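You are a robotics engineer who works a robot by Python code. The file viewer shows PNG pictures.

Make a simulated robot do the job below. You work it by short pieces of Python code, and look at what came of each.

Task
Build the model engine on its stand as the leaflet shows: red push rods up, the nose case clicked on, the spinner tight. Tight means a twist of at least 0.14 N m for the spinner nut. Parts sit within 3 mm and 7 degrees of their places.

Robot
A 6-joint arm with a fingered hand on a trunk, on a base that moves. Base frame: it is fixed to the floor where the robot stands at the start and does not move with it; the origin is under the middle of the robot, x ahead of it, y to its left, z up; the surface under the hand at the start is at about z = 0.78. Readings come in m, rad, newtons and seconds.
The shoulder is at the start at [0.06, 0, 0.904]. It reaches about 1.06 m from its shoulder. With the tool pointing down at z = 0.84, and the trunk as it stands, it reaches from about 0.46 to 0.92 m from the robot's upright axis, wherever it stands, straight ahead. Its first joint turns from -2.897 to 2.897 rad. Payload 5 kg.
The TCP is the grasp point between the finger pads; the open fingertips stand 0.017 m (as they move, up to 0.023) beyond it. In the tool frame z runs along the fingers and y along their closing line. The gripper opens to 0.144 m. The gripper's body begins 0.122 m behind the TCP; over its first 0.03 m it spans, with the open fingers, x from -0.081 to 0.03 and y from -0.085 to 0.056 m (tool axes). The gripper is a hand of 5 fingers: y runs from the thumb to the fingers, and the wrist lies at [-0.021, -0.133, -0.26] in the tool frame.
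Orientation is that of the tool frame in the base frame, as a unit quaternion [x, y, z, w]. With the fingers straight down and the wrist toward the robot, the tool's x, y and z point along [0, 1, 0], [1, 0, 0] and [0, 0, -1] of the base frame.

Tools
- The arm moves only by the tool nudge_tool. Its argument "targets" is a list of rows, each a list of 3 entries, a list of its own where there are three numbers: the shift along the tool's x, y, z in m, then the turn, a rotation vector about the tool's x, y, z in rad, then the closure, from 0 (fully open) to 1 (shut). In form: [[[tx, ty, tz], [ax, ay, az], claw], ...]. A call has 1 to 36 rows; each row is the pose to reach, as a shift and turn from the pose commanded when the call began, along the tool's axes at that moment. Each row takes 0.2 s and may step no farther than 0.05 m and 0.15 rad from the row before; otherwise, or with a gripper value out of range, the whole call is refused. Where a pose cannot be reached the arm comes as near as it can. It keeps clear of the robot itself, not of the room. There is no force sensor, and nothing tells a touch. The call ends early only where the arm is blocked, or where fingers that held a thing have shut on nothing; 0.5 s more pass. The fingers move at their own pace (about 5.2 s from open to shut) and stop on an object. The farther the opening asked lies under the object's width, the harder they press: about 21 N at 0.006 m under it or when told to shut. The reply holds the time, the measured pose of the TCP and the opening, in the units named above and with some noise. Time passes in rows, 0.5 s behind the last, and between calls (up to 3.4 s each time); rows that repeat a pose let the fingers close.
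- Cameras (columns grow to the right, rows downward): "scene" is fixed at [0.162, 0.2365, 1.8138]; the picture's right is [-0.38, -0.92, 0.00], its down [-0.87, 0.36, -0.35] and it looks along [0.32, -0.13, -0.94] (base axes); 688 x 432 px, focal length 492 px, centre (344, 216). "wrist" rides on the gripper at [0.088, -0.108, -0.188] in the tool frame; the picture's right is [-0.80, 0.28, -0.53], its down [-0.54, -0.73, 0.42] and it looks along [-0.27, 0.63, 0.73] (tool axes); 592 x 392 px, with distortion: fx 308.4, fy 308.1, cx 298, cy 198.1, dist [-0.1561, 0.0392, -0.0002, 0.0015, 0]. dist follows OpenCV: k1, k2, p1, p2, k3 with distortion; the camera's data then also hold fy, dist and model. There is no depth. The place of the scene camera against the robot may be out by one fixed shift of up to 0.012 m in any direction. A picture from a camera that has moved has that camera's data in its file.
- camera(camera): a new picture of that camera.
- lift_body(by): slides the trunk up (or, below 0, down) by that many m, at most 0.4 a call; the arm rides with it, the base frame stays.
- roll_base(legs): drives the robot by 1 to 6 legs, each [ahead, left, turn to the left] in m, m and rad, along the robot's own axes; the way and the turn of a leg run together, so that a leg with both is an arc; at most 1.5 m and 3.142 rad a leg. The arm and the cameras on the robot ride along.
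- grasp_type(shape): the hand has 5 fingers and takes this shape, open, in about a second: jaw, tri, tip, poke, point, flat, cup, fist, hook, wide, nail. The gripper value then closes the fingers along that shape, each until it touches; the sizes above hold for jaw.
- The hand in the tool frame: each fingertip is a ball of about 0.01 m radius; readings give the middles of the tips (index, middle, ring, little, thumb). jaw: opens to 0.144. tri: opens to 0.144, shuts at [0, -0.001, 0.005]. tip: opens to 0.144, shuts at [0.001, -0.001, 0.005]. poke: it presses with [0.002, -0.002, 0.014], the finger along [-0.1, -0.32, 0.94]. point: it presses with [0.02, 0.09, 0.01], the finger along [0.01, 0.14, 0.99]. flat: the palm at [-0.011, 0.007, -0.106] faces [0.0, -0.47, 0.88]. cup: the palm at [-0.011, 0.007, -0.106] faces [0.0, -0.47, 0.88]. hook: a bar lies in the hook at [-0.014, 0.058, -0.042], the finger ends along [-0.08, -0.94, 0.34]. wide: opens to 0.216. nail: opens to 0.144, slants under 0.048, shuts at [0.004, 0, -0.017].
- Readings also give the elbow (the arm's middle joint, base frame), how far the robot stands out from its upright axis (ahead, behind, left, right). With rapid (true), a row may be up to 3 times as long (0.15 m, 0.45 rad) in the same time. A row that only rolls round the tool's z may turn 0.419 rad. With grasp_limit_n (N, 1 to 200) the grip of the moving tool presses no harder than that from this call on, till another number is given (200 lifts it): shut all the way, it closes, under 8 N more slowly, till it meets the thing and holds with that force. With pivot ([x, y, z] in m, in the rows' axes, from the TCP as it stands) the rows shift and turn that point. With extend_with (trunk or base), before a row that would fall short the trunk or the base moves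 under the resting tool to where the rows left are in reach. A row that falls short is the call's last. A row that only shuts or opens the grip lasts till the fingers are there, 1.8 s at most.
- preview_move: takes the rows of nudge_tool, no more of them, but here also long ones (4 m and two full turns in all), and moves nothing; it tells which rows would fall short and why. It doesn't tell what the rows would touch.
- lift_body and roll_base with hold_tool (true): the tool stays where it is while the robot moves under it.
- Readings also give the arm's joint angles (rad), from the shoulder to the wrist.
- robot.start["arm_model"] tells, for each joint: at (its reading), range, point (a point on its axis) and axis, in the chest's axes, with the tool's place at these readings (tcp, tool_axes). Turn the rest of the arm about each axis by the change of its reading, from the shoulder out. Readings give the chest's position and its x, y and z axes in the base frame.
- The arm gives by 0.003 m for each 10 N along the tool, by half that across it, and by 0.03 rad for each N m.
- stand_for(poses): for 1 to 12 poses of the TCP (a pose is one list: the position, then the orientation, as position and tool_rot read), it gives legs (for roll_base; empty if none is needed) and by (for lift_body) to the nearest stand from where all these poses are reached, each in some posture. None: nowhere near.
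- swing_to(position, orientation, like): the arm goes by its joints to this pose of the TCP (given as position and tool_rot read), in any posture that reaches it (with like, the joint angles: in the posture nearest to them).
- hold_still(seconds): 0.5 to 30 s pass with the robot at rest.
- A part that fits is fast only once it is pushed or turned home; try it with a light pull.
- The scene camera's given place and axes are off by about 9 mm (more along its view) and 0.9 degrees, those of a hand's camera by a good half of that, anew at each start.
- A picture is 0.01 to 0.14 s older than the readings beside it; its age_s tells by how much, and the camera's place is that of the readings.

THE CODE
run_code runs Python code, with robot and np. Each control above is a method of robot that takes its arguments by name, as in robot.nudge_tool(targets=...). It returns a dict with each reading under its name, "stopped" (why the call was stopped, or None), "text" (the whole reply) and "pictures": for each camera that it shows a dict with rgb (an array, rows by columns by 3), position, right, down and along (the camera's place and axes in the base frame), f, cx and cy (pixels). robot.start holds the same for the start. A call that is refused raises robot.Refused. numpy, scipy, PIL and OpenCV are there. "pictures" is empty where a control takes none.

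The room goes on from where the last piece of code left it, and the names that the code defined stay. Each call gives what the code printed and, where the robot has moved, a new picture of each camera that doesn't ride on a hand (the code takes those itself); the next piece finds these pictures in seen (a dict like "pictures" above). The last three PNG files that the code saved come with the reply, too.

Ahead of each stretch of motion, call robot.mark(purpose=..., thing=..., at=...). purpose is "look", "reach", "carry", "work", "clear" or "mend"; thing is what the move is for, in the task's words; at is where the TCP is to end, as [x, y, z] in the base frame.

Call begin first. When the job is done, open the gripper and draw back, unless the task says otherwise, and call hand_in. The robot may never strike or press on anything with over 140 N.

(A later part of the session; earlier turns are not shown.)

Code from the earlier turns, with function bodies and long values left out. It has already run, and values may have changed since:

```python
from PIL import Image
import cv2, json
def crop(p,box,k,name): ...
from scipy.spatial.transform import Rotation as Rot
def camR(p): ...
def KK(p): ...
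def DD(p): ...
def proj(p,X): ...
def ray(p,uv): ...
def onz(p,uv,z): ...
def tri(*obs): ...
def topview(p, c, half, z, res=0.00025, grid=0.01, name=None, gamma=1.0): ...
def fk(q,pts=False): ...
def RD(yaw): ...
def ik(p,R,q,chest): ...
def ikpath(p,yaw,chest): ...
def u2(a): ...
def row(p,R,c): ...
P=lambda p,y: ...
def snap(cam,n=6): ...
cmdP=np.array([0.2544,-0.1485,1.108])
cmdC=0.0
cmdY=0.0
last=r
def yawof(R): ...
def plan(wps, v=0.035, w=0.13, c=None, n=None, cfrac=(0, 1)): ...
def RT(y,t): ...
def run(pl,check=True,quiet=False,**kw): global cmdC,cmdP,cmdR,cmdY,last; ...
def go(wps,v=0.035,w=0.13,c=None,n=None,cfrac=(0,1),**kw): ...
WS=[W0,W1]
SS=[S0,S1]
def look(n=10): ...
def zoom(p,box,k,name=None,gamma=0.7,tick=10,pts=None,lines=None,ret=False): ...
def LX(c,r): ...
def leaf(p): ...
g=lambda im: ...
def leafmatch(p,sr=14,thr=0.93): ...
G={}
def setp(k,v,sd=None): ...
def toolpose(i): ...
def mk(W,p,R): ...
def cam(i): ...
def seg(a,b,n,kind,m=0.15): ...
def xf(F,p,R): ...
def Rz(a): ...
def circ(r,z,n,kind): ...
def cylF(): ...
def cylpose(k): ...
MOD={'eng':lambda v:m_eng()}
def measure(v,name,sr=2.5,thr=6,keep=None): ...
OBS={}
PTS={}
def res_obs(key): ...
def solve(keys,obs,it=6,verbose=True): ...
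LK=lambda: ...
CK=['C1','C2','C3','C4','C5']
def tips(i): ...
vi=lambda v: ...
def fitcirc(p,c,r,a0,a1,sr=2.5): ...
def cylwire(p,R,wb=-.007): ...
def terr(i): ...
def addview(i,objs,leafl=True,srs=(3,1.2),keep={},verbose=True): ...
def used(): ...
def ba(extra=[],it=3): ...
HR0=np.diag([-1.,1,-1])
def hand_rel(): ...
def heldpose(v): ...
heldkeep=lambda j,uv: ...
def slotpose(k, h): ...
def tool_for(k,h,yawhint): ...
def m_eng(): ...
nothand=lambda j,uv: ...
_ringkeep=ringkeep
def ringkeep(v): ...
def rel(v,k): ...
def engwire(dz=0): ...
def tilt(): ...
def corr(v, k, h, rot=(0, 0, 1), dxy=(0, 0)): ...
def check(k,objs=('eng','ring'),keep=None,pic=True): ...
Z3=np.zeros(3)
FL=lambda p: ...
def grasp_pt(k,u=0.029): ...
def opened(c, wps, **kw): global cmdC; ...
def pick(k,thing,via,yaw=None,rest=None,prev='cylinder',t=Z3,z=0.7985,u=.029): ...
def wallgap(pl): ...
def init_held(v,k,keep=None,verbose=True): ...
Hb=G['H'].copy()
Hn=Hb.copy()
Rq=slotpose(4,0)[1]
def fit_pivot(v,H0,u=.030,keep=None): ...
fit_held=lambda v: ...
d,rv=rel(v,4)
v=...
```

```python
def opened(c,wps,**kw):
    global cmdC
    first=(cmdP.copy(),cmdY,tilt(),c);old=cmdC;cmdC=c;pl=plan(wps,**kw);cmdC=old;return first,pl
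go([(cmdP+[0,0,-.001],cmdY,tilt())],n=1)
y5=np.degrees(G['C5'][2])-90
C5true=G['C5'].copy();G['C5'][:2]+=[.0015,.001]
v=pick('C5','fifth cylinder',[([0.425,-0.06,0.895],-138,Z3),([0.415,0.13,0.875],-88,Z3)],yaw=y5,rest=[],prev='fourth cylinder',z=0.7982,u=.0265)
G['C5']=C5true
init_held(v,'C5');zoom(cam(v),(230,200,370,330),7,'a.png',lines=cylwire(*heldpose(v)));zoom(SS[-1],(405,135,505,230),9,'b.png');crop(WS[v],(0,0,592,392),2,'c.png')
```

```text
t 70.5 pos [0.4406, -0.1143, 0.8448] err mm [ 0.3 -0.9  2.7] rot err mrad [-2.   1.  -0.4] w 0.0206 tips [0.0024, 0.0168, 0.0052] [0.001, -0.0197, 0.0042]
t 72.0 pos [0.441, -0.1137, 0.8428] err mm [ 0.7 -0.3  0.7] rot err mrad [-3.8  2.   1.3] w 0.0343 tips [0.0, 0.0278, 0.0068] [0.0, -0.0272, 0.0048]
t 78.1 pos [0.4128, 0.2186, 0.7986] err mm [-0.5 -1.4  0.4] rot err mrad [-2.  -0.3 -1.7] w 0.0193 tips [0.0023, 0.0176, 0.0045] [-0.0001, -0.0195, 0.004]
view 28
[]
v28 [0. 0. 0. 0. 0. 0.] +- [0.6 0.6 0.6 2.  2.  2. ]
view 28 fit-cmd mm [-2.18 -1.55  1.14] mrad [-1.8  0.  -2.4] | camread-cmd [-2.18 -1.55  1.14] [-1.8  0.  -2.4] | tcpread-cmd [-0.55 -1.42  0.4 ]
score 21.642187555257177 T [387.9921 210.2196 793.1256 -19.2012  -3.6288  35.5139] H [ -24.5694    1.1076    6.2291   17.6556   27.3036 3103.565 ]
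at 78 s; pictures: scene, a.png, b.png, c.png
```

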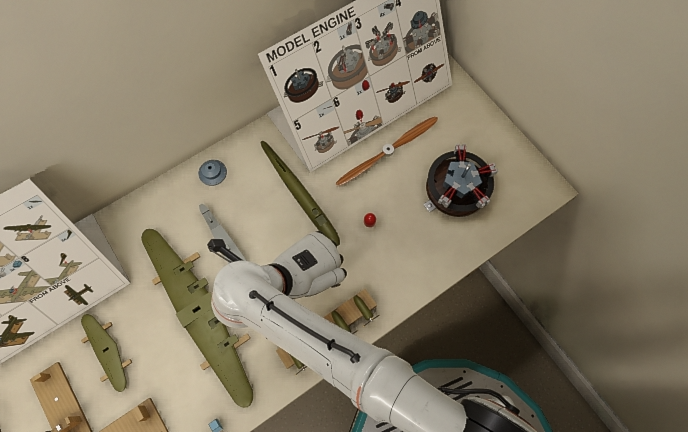

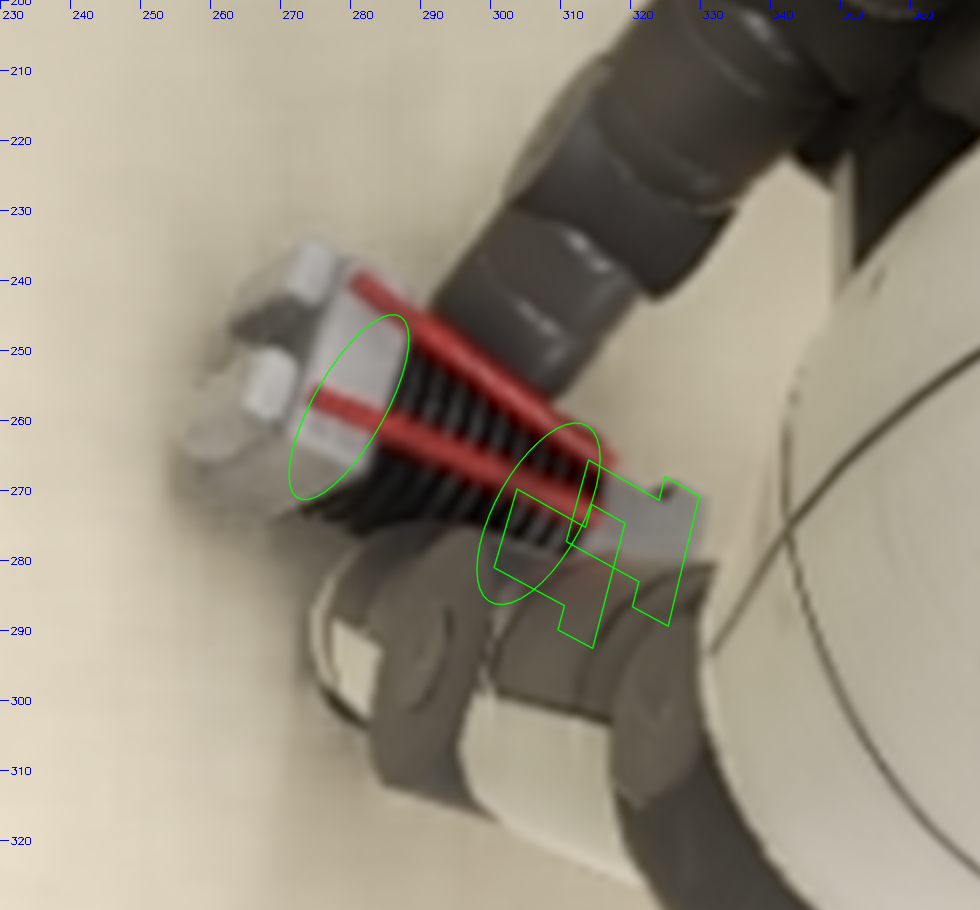

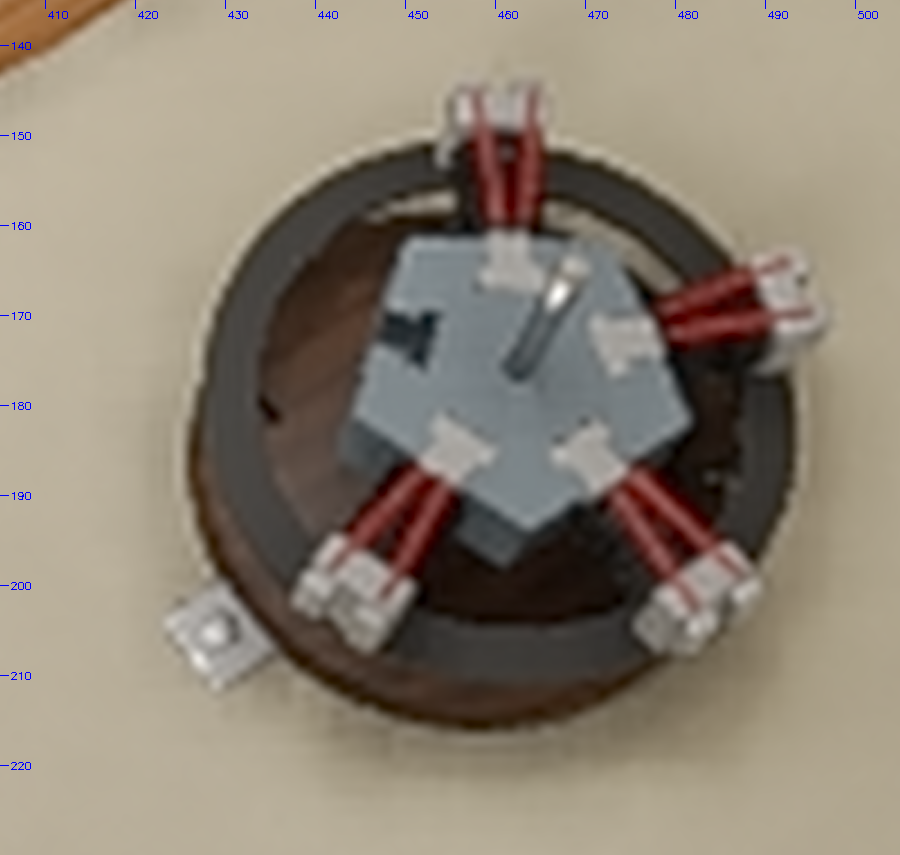

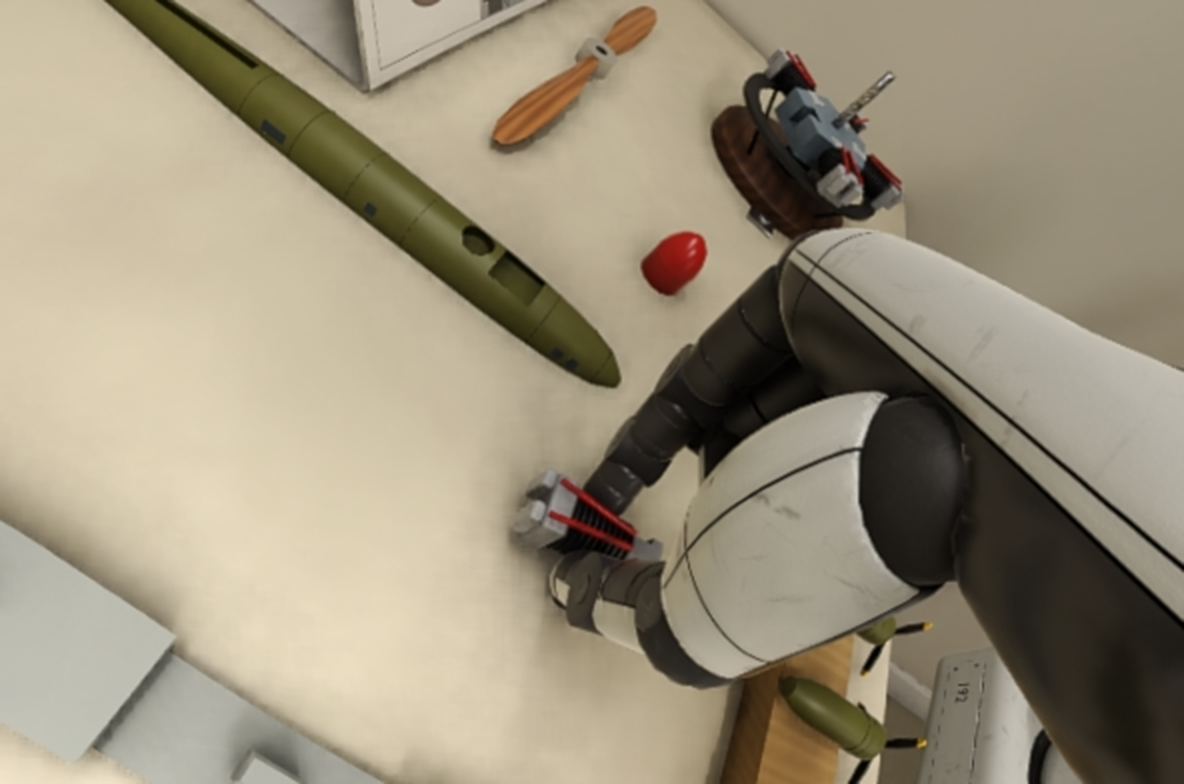

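```python
import time;t0=time.time()
def seatpose(k):
    q,Rq=slotpose(k,-.014);d=G['CS%d'%k];return q+Rq@d[:3],Rq@Rot.from_rotvec(d[3:]).as_matrix()
for k in range(5):
    setp('CS%d'%k,np.zeros(6),[.0003,.0003,.0002,.01,.015,.02]);MOD['CS%d'%k]=(lambda v,k=k:xf(cylF(),*seatpose(k)))
for i,ks in [(11,[0]),(15,[0]),(17,[0,1]),(20,[0,1]),(22,[1,2]),(27,[1,2])]:
    for k in ks: OBS[(i,'CS%d'%k)]=measure(i,'CS%d'%k,2,keep=nothand)
addview(28,['CS2','CS4','ring'],leafl=False,srs=(2,1))
for key in [k for k in OBS if k[0] in (7,13,14,18,19,23,24,25,26)]: OBS.pop(key)
solve(['mount','scene','eng','engd','ring','cz','cd']+['v%d'%i for i in used()]+CK+['CS0','CS1','CS2','CS4']+LK(),[(v_,'pts') for v_ in PTS]+list(OBS),it=3,verbose=False)
for k in ['mount','scene','eng','engd','ring','cz','cd','CS0','CS1','CS2','CS4','v28']: print(k,G[k]*1e3)
print(time.time()-t0)
HR0=np.diag([1.,-1,-1])
heldkeep=lambda j,uv: uv[1]<277.5 and not (j<17 and uv[0]<319)
init_held(v,'C5');Hb=G['H'].copy()
fit_held=lambda v:fit_pivot(v,Hb,u=.026)
p,y,t=tool_for(3,0.005,-42);print(p,y,t)
p=p+[.0018,.0012,-.001];t=t*.7
robot.mark(purpose='carry',thing='fifth cylinder',at=FL(tool_for(3,-.014,-42)[0]))
go([(cmdP+[0,0,.04],cmdY),([0.45,0.09,0.885],-62),([0.497,-0.08,0.885],-46),(p,y,t)],v=0.025,w=0.11)
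W,S=look();v=len(WS)-1
zoom(cam(v),(200,170,400,392),5,'a.png',lines=cylwire(*heldpose(v))[:2]+engwire(),pts=np.vstack([MOD[k](v)[:,:3] for k in ['ring','CS4','CS2']]));crop(WS[v],(0,0,592,392),2,'c.png')
```

```text
[((28, 'CS2'), 26, 0.16), ((28, 'CS4'), 24, 0.16), ((28, 'ring'), 32, 0.13)]
v28 [ 0.04  0.14 -0.04 -0.3   0.31  0.64] +- [0.51 0.5  0.49 0.93 1.35 1.04]
mount [ 2.9686  0.5131  1.553  -2.6801 -3.6022 -3.9392]
scene [-8.0984 16.2789  0.5713  0.6269  4.4749 -6.1559]
eng [  465.0553  -158.9554   844.5456 -2935.3355]
engd [34.1324  5.256   8.2486 26.2421 20.7545 19.     70.5    57.5   ]
ring [19.8992 72.8118 59.4744]
cz [793.1798  -5.0046]
cd [ 8.0726  5.0957  5.1916  6.8492  3.082   7.136  11.5147 11.8661 43.    ]
CS0 [ 0.1522 -0.4273 -0.0148  8.6781 -0.207   2.2056]
CS1 [-0.5062 -0.4487 -0.009   2.6446  8.7972 -6.7177]
CS2 [ 0.3493  0.012   0.0295  2.9376 -9.9959  7.0687]
CS4 [-0.0365 -0.0779 -0.0122 -4.1268 -1.0844  7.9306]
v28 [ 0.2246  0.1976 -0.2274  1.1234 -0.0863  1.5079]
4.764856576919556
score 21.453843986560234 T [386.9733 210.1853 793.1799   5.1912   4.1366  31.8097] H [-26.0709   0.9983   5.7864   5.795    1.0364 -36.2705]
[ 0.4966 -0.124   0.8623] -44.26033451566131 [-0.0058 -0.0009  0.    ]
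t 82.8 pos [0.4989, -0.1242, 0.8617] err mm [ 0.5 -1.4  0.4] rot err mrad [-2.2  0.1  2.8] w 0.0193 tips [0.0023, 0.0176, 0.0045] [-0.0001, -0.0195, 0.004]
view 29
at 83 s; pictures: scene, a.png, c.png
```

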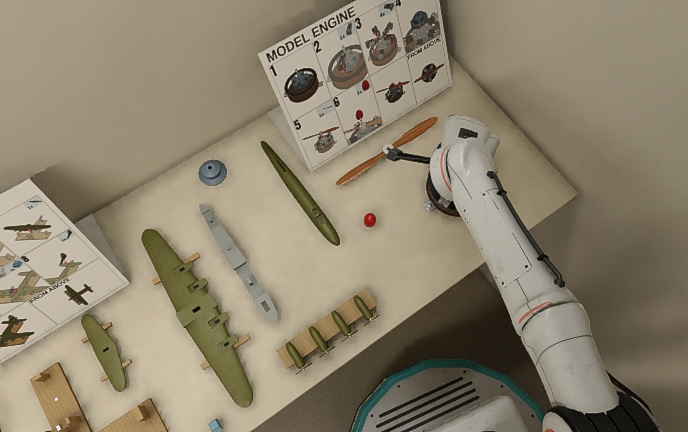

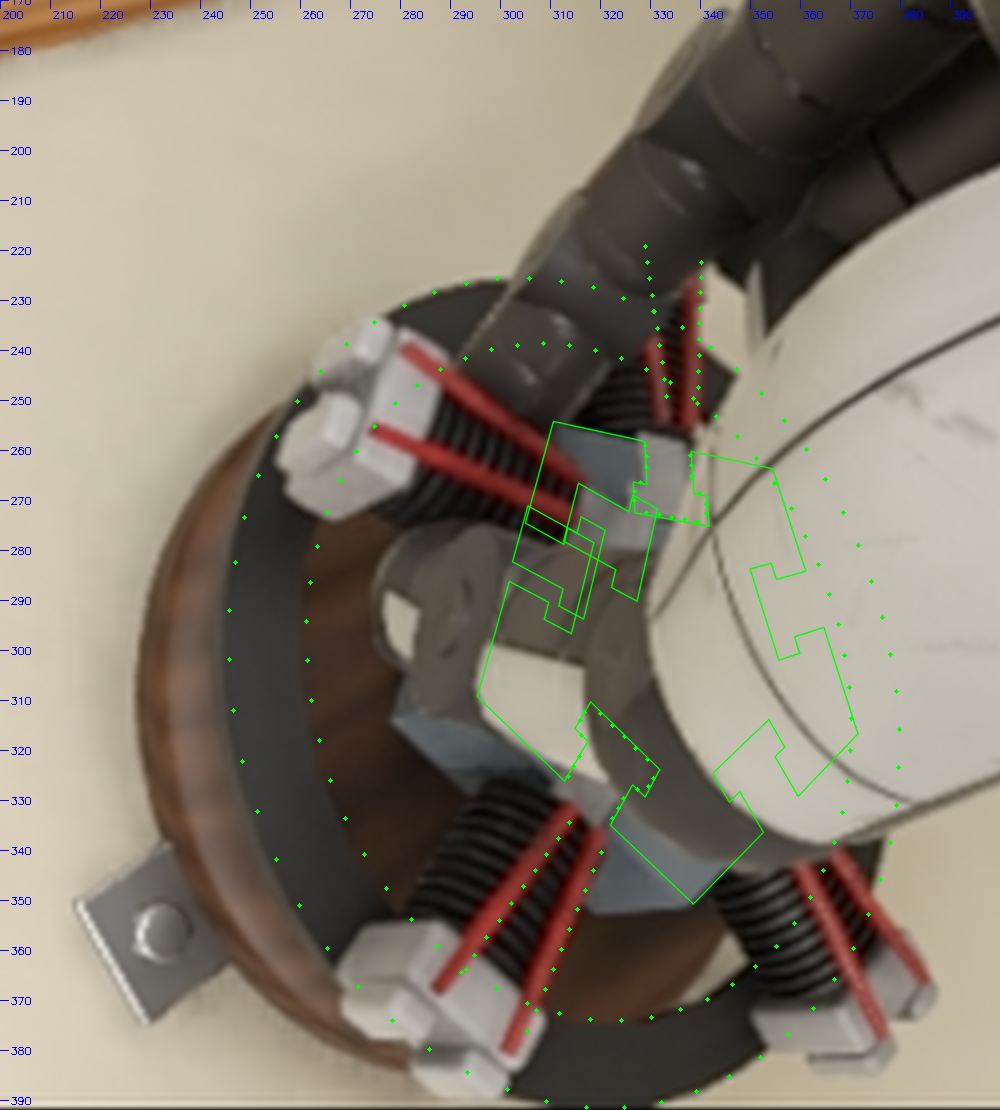

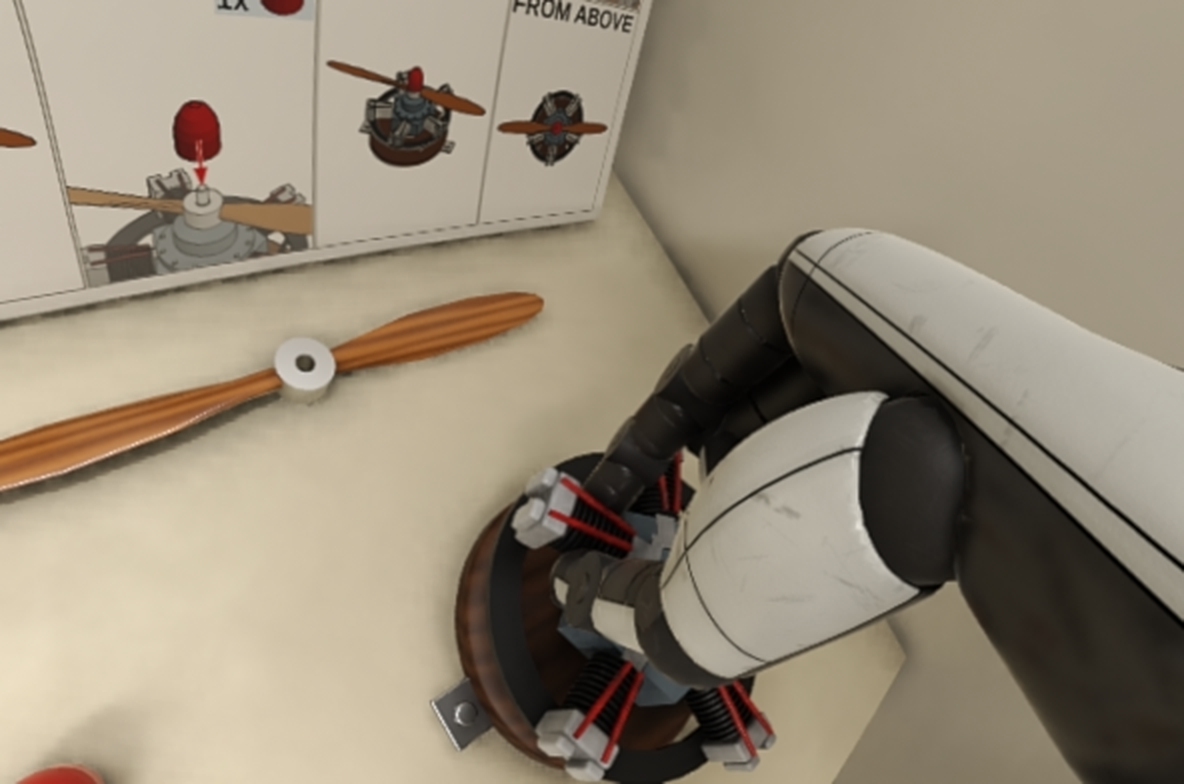

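```python
VIS=[np.array(P,np.float32) for P in [[(0,0),(330,0),(300,222),(288,234),(270,228),(250,255),(255,275),(272,280),(272,305),(285,318),(312,329),(322,333),(342,346),(385,340),(392,392),(0,392)],[(310,255),(322,245),(332,238),(340,226),(341,255),(336,268),(322,266),(314,260)]]]
vis=lambda j,uv:any(cv2.pointPolygonTest(P,(float(uv[0]),float(uv[1])),False)>0 for P in VIS)
def fit5(v):
    ob=[]
    lm=leafmatch(cam(v))
    if lm: PTS[v]={'L%d'%k:np.r_[u,1.0] for k,u in lm.items()};ob=[(v,'pts')]
    objs=['eng','ring','CS0','CS2','CS4']
    for sr in (2.5,1.5,1):
        f=_ringkeep(v)
        for k in objs: OBS[(v,k)]=measure(v,k,sr,thr=4,keep=(lambda j,uv:vis(j,uv) and f(j,uv)) if k=='ring' else vis)
        solve(['v%d'%v,'CS4'],ob+[(v,k) for k in objs]+[(28,'CS4')],3,sr==1)
    terr(v);fit_held(v);d=rel(v,3)
    Image.fromarray(np.hstack([zoom(cam(v),(265,225,350,360),7,lines=cylwire(*heldpose(v))[:2]+engwire(),ret=True,gamma=.55),zoom(cam(v),(265,225,350,360),7,ret=True,gamma=.55,pts=MOD['held'](v)[:,:3])])).save('a.png')
    return d
fit5(v);zoom(cam(v),(150,10,320,100),7,'b.png')
```

```text
[((29, 'pts'), 12, 0.03), ((29, 'eng'), 14, 0.1), ((29, 'ring'), 13, 0.11), ((29, 'CS0'), 17, 0.05), ((29, 'CS2'), 16, 0.1), ((29, 'CS4'), 21, 0.09), ((28, 'CS4'), 24, 0.22)]
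v29 [-0.19 -0.87  0.06 -1.52  0.09  0.71] +- [0.35 0.31 0.3  1.36 1.01 0.96]
CS4 [ 0.14 -0.32 -0.01 -8.1  -6.44 -1.58] +- [0.25 0.18 0.15 8.26 5.7  5.88]
view 29 fit-cmd mm [-0.71 -2.39  0.33] mrad [-5.6  0.6  3.7] | camread-cmd [-0.61 -1.24  0.06] [-4.1  0.5  3. ] | tcpread-cmd [ 0.48 -1.4   0.4 ]
[((29, 'tmp'), 24, 0.06)]
T [  0.1    0.13   5.77   9.68   1.74 -27.78] +- [ 0.3   0.21  0.19 17.92 19.14 13.06]
foot underside vs slot (radial,side,height) mm [-0.01 -1.58  4.4 ] roll,pitch,yaw deg [ 0.13  0.2  -0.28]
at 83 s; pictures: a.png, b.png
```

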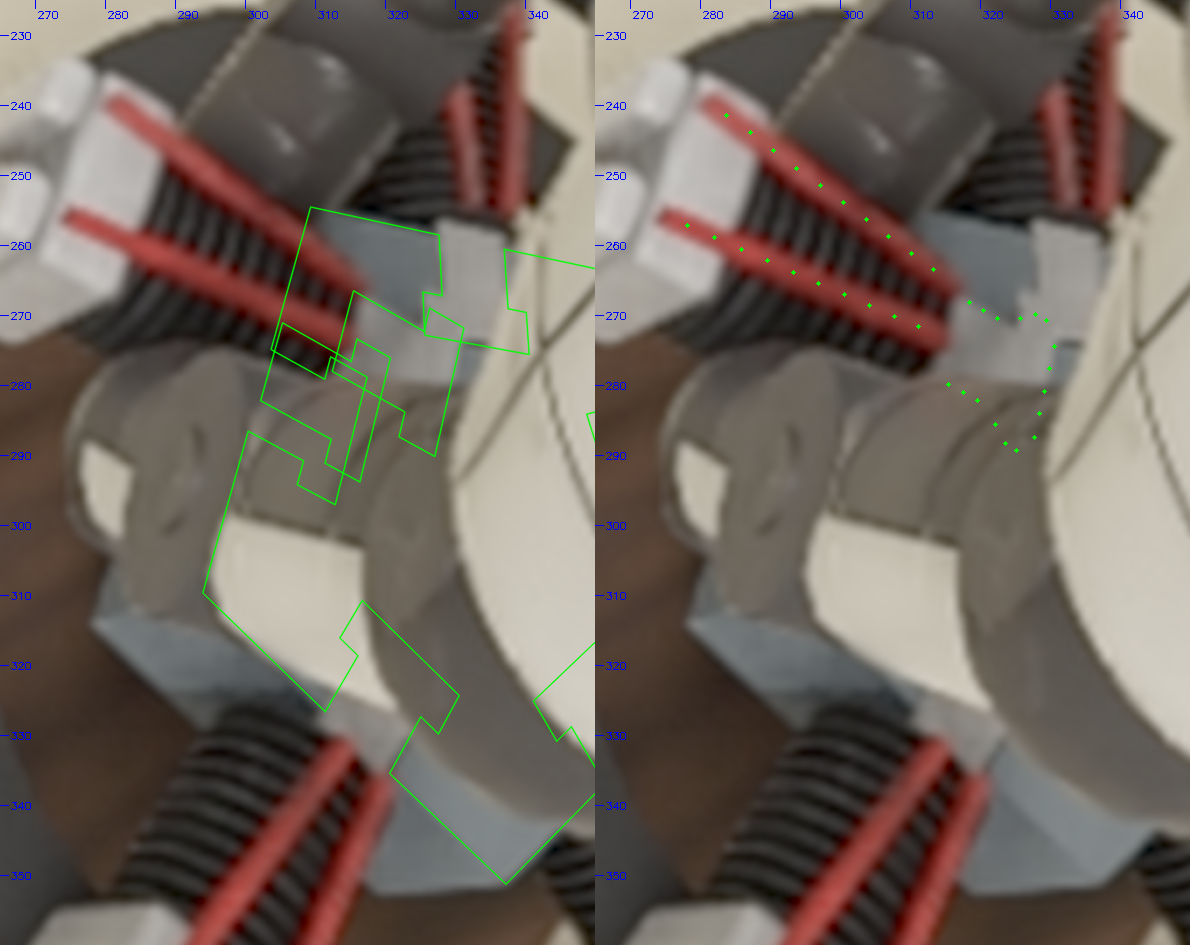

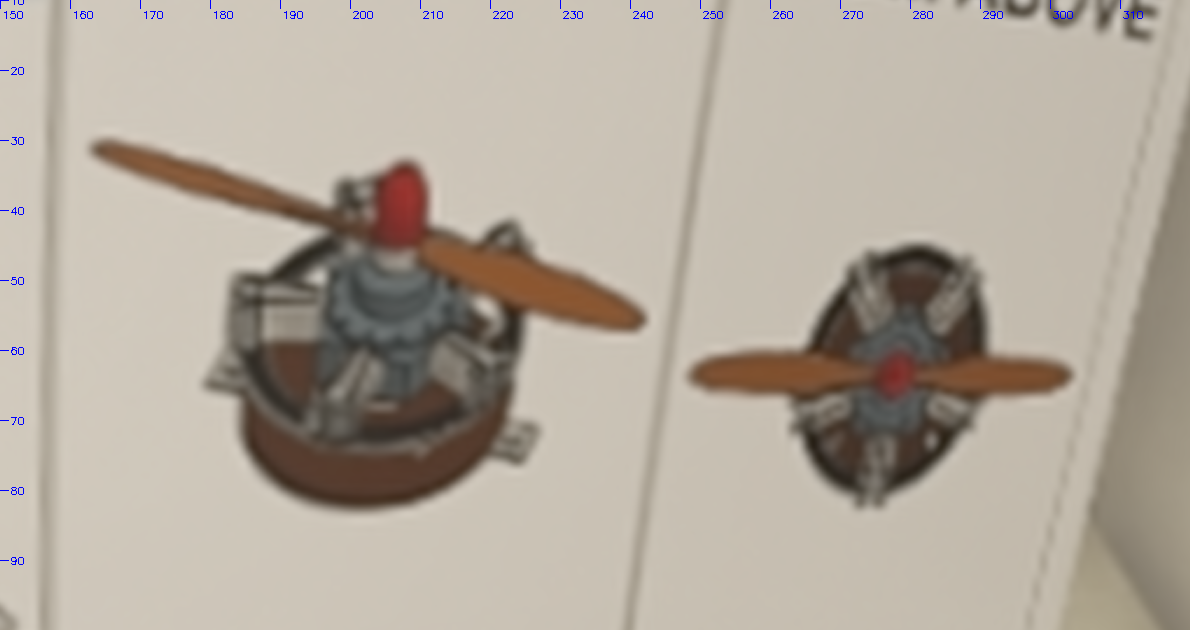

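```python
go([corr(v,3,.0013,rot=(0,0,0),dxy=(0,-.0003))],n=3)
look();v=len(WS)-1;d,rv=fit5(v)
```

```text
t 83.6 pos [0.4974, -0.1225, 0.8578] err mm [-0.1 -0.6 -0.4] rot err mrad [-2.2  0.1  2.8] w 0.0193 tips [0.0023, 0.0176, 0.0045] [-0.0001, -0.0195, 0.004]
view 30
[((30, 'pts'), 12, 0.05), ((30, 'eng'), 12, 0.2), ((30, 'ring'), 15, 0.12), ((30, 'CS0'), 16, 0.06), ((30, 'CS2'), 9, 0.09), ((30, 'CS4'), 20, 0.11), ((28, 'CS4'), 24, 0.23)]
v30 [-0.59 -0.26 -0.4   0.75 -0.23 -0.73] +- [0.35 0.31 0.3  1.38 1.03 1.  ]
CS4 [ 0.16 -0.29 -0.   -7.7  -5.6  -1.32] +- [0.25 0.19 0.15 8.33 5.73 6.05]
view 30 fit-cmd mm [-1.04 -1.4   0.12] mrad [-5.4  1.5  3. ] | camread-cmd [-0.4  -1.27  0.62] [-6.1  1.8  3.8] | tcpread-cmd [-0.08 -0.57 -0.41]
[((30, 'tmp'), 26, 0.05)]
T [  0.08   0.11   5.77  12.1    1.09 -28.39] +- [ 0.29  0.19  0.19 16.67 18.5  13.03]
foot underside vs slot (radial,side,height) mm [0.48 0.66 1.11] roll,pitch,yaw deg [ 0.32  0.26 -0.28]
at 84 s; pictures: scene, a.png
```

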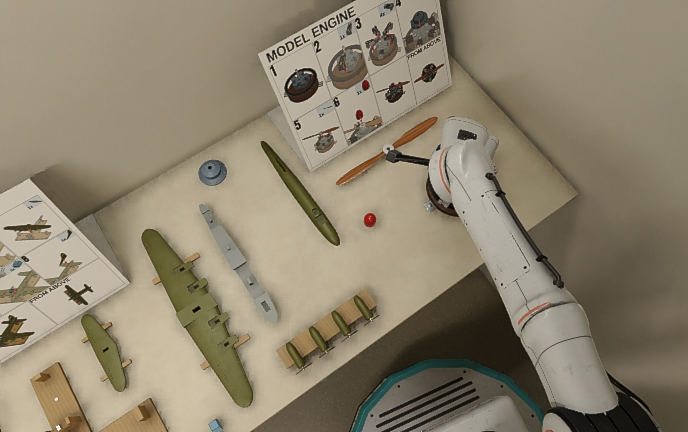

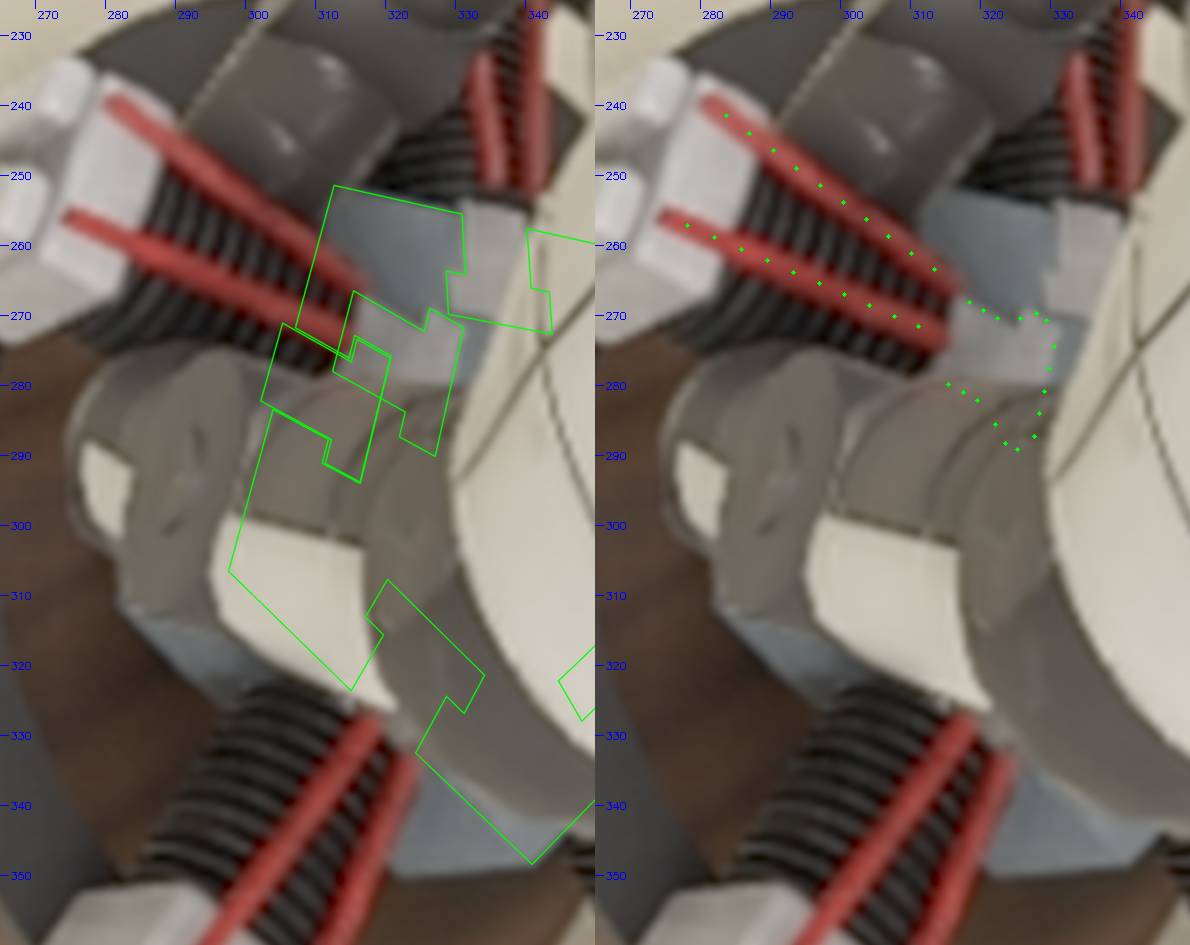

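```python
Hp=G['H'].copy()
run([corr(v,3,h,rot=(0,0,0),dxy=(.0002,.0003))+(cmdC,) for h in (.0007,-.0005,-.0018)])
look();v=len(WS)-1;d,rv=fit5(v)
if d[2]<-.0012 and abs(G['H'][4]-Hp[4])<.015:
    go([corr(v,3,-.0148,rot=(0,0,0),dxy=(d[0]*.7,d[1]*.7))],n=6);look();v=len(WS)-1;d,rv=fit5(v)
```

```text
t 84.7 pos [0.4971, -0.1229, 0.8551] err mm [-0.5 -0.5 -0.2] rot err mrad [-4.8  1.2  2.8] w 0.0185 tips [0.0023, 0.0176, 0.0045] [0.0014, -0.0181, 0.0042]
view 31
[((31, 'pts'), 12, 0.08), ((31, 'eng'), 13, 0.12), ((31, 'ring'), 17, 0.11), ((31, 'CS0'), 16, 0.07), ((31, 'CS2'), 10, 0.13), ((31, 'CS4'), 20, 0.08), ((28, 'CS4'), 24, 0.22)]
v31 [ 0.23 -0.18  0.65 -0.88 -0.41  1.38] +- [0.34 0.3  0.3  1.39 1.02 0.99]
CS4 [ 0.15 -0.26 -0.   -7.7  -5.4  -1.61] +- [0.25 0.19 0.15 8.31 5.7  5.97]
view 31 fit-cmd mm [-1.64 -2.24  1.13] mrad [-6.5  0.9  5.5] | camread-cmd [-2.14 -1.91  0.35] [-5.6  1.3  4.1] | tcpread-cmd [-0.46 -0.52 -0.2 ]
[((31, 'tmp'), 27, 0.06)]
T [  0.27   0.31   5.77  11.5    3.56 -26.74] +- [ 0.28  0.19  0.19 16.63 18.33 13.09]
foot underside vs slot (radial,side,height) mm [-0.62 -0.07 -0.83] roll,pitch,yaw deg [ 0.21  0.14 -0.23]
at 85 s; pictures: scene, a.png
```

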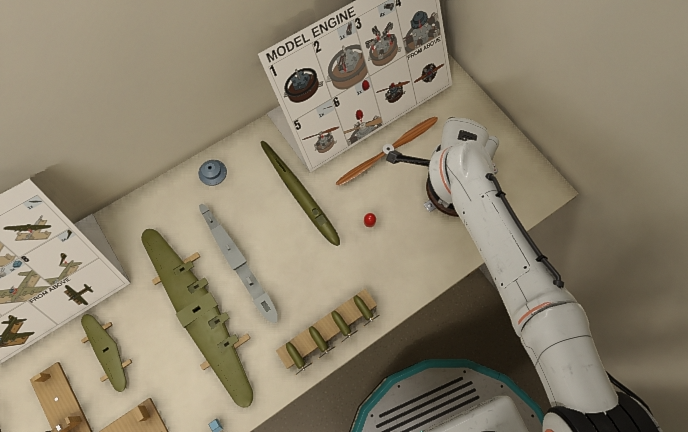

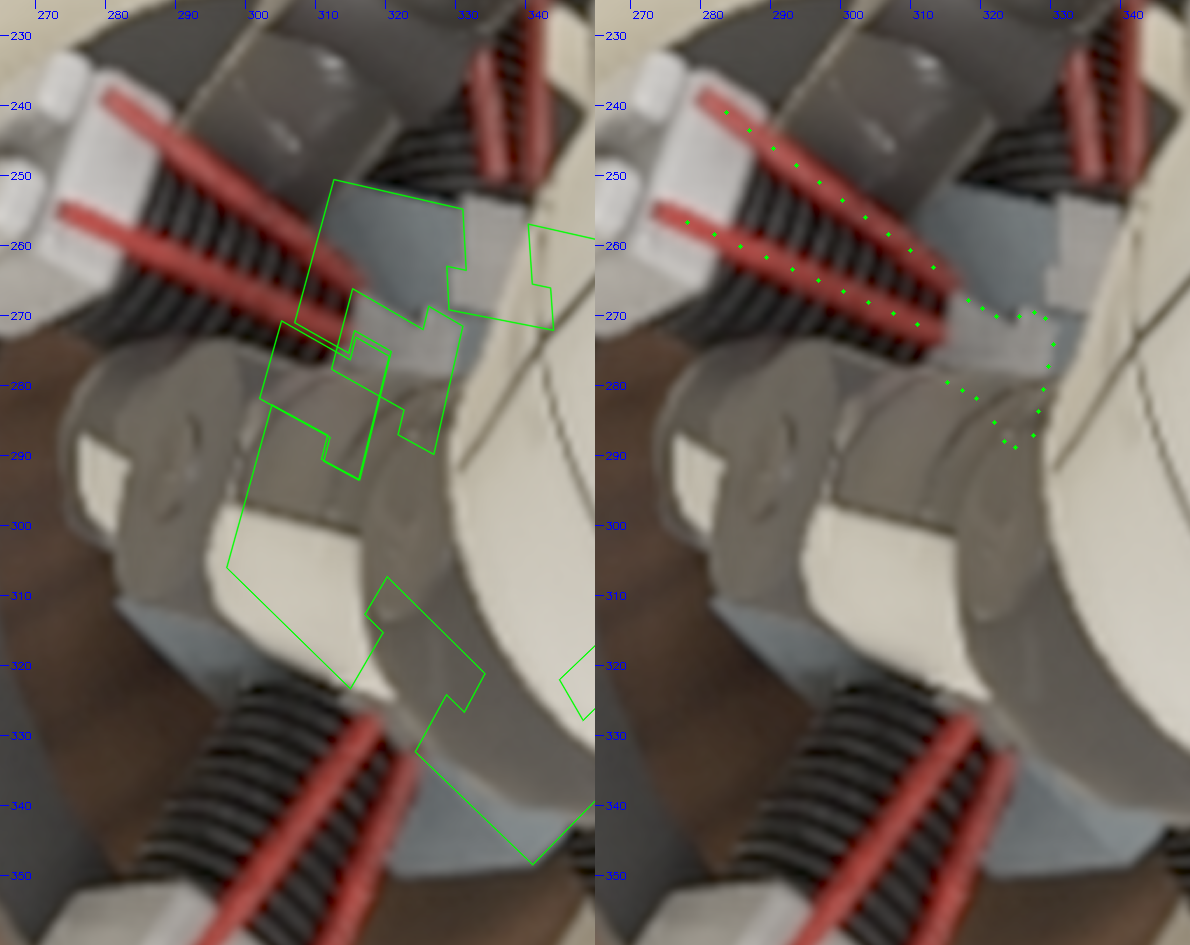

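```python
go([corr(v,3,-.003,rot=(0,0,0),dxy=(-.0004,0))],n=2)
look();v=len(WS)-1;d,rv=fit5(v)
if d[2]<-.002 and abs(G['H'][4]-Hp[4])<.015:
    go([corr(v,3,-.0148,rot=(0,0,0),dxy=(d[0]*.7,d[1]*.7))],n=6);look();v=len(WS)-1;d,rv=fit5(v)
```

```text
t 85.2 pos [0.4972, -0.124, 0.8548] err mm [-0.5 -1.8  1.7] rot err mrad [-4.8  1.2  2.8] w 0.0183 tips [0.0023, 0.0176, 0.0045] [0.0014, -0.0181, 0.0042]
view 32
[((32, 'pts'), 12, 0.03), ((32, 'eng'), 11, 0.21), ((32, 'ring'), 18, 0.13), ((32, 'CS0'), 14, 0.11), ((32, 'CS2'), 10, 0.11), ((32, 'CS4'), 20, 0.06), ((28, 'CS4'), 24, 0.22)]
v32 [ 0.32  0.02 -0.61  0.66  0.74  2.14] +- [0.34 0.31 0.29 1.37 1.03 1.01]
CS4 [ 0.11 -0.17  0.   -7.57 -3.21  1.14] +- [0.25 0.19 0.15 8.32 5.7  6.02]
view 32 fit-cmd mm [-1.66 -2.31  1.68] mrad [-3.   0.3  5.3] | camread-cmd [-2.15 -2.49  2.4 ] [-3.7 -0.4  3.2] | tcpread-cmd [-0.46 -1.83  1.67]
[((32, 'tmp'), 27, 0.07)]
T [  0.28   0.33   5.76  11.86  -3.56 -26.14] +- [ 0.28  0.19  0.19 16.67 18.52 13.13]
foot underside vs slot (radial,side,height) mm [-0.47 -0.   -2.36] roll,pitch,yaw deg [ 0.35  0.38 -0.28]
t 86.7 pos [0.4979, -0.1247, 0.8445] err mm [ 0.2 -2.6  3.8] rot err mrad [-13.2  10.7   4.6] w 0.0183 tips [0.0023, 0.0176, 0.0045] [0.0013, -0.0184, 0.0036]
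view 33
[((33, 'pts'), 12, 0.08), ((33, 'eng'), 12, 0.1), ((33, 'ring'), 16, 0.11), ((33, 'CS0'), 11, 0.06), ((33, 'CS2'), 4, 0.39), ((33, 'CS4'), 18, 0.08), ((28, 'CS4'), 24, 0.22)]
v33 [-0.22 -0.85 -0.17  0.02 -0.21  1.59] +- [0.33 0.3  0.3  1.43 1.06 1.05]
CS4 [ 0.11 -0.2  -0.   -7.59 -4.22 -0.28] +- [0.26 0.2  0.15 8.26 5.76 6.38]
view 33 fit-cmd mm [-0.96 -2.52  4.99] mrad [-12.    8.7   8.1] | camread-cmd [-1.   -1.7   5.16] [-12.1   8.9   6.5] | tcpread-cmd [ 0.15 -2.63  3.82]
[((33, 'tmp'), 26, 0.04)]
T [  0.02   0.19   5.75   5.47  10.46 -29.64] +- [ 0.29  0.19  0.19 16.63 18.14 12.8 ]
foot underside vs slot (radial,side,height) mm [ -0.33  -0.69 -11.52] roll,pitch,yaw deg [-0.03  0.28  0.09]
at 87 s; pictures: scene, a.png
```

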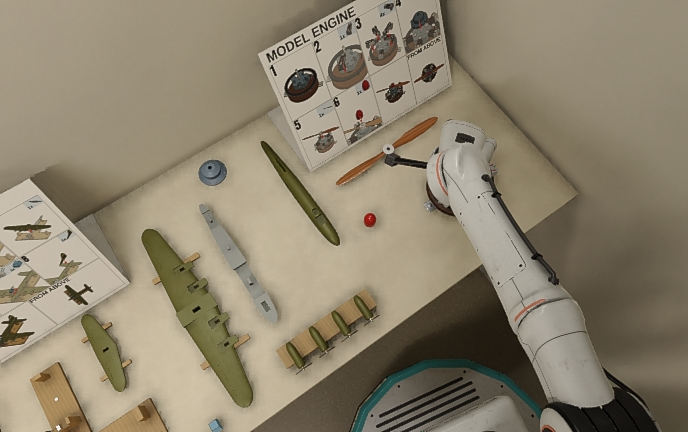

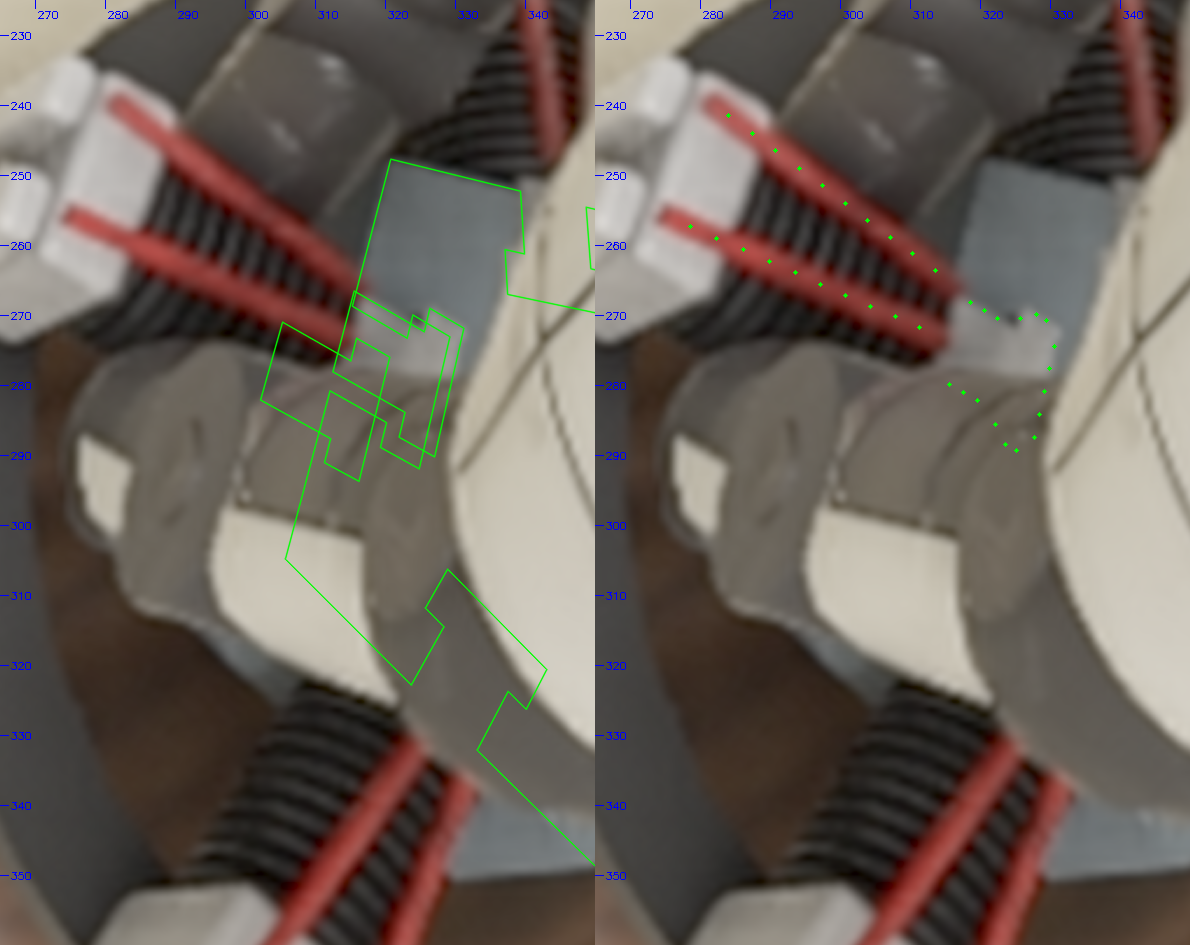

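```python
print(last['fingertips'])
Image.fromarray(np.hstack([zoom(cam(0),(12,8,64,52),9,ret=True),zoom(cam(1),(88,0,132,44),9,ret=True),zoom(cam('s0'),(190,150,234,194),9,ret=True)])).save('a.png')
zoom(cam(28),(310,20,460,150),7,'b.png')
zoom(cam(2),(455,70,550,145),10,'c.png')
```

```text
[[0.0023, 0.0176, 0.0045], [-0.0114, -0.0025, -0.0842], [-0.0358, -0.0058, -0.0929], [-0.0535, -0.0075, -0.1012], [0.0013, -0.0184, 0.0036]]
at 87 s; pictures: a.png, b.png, c.png
```

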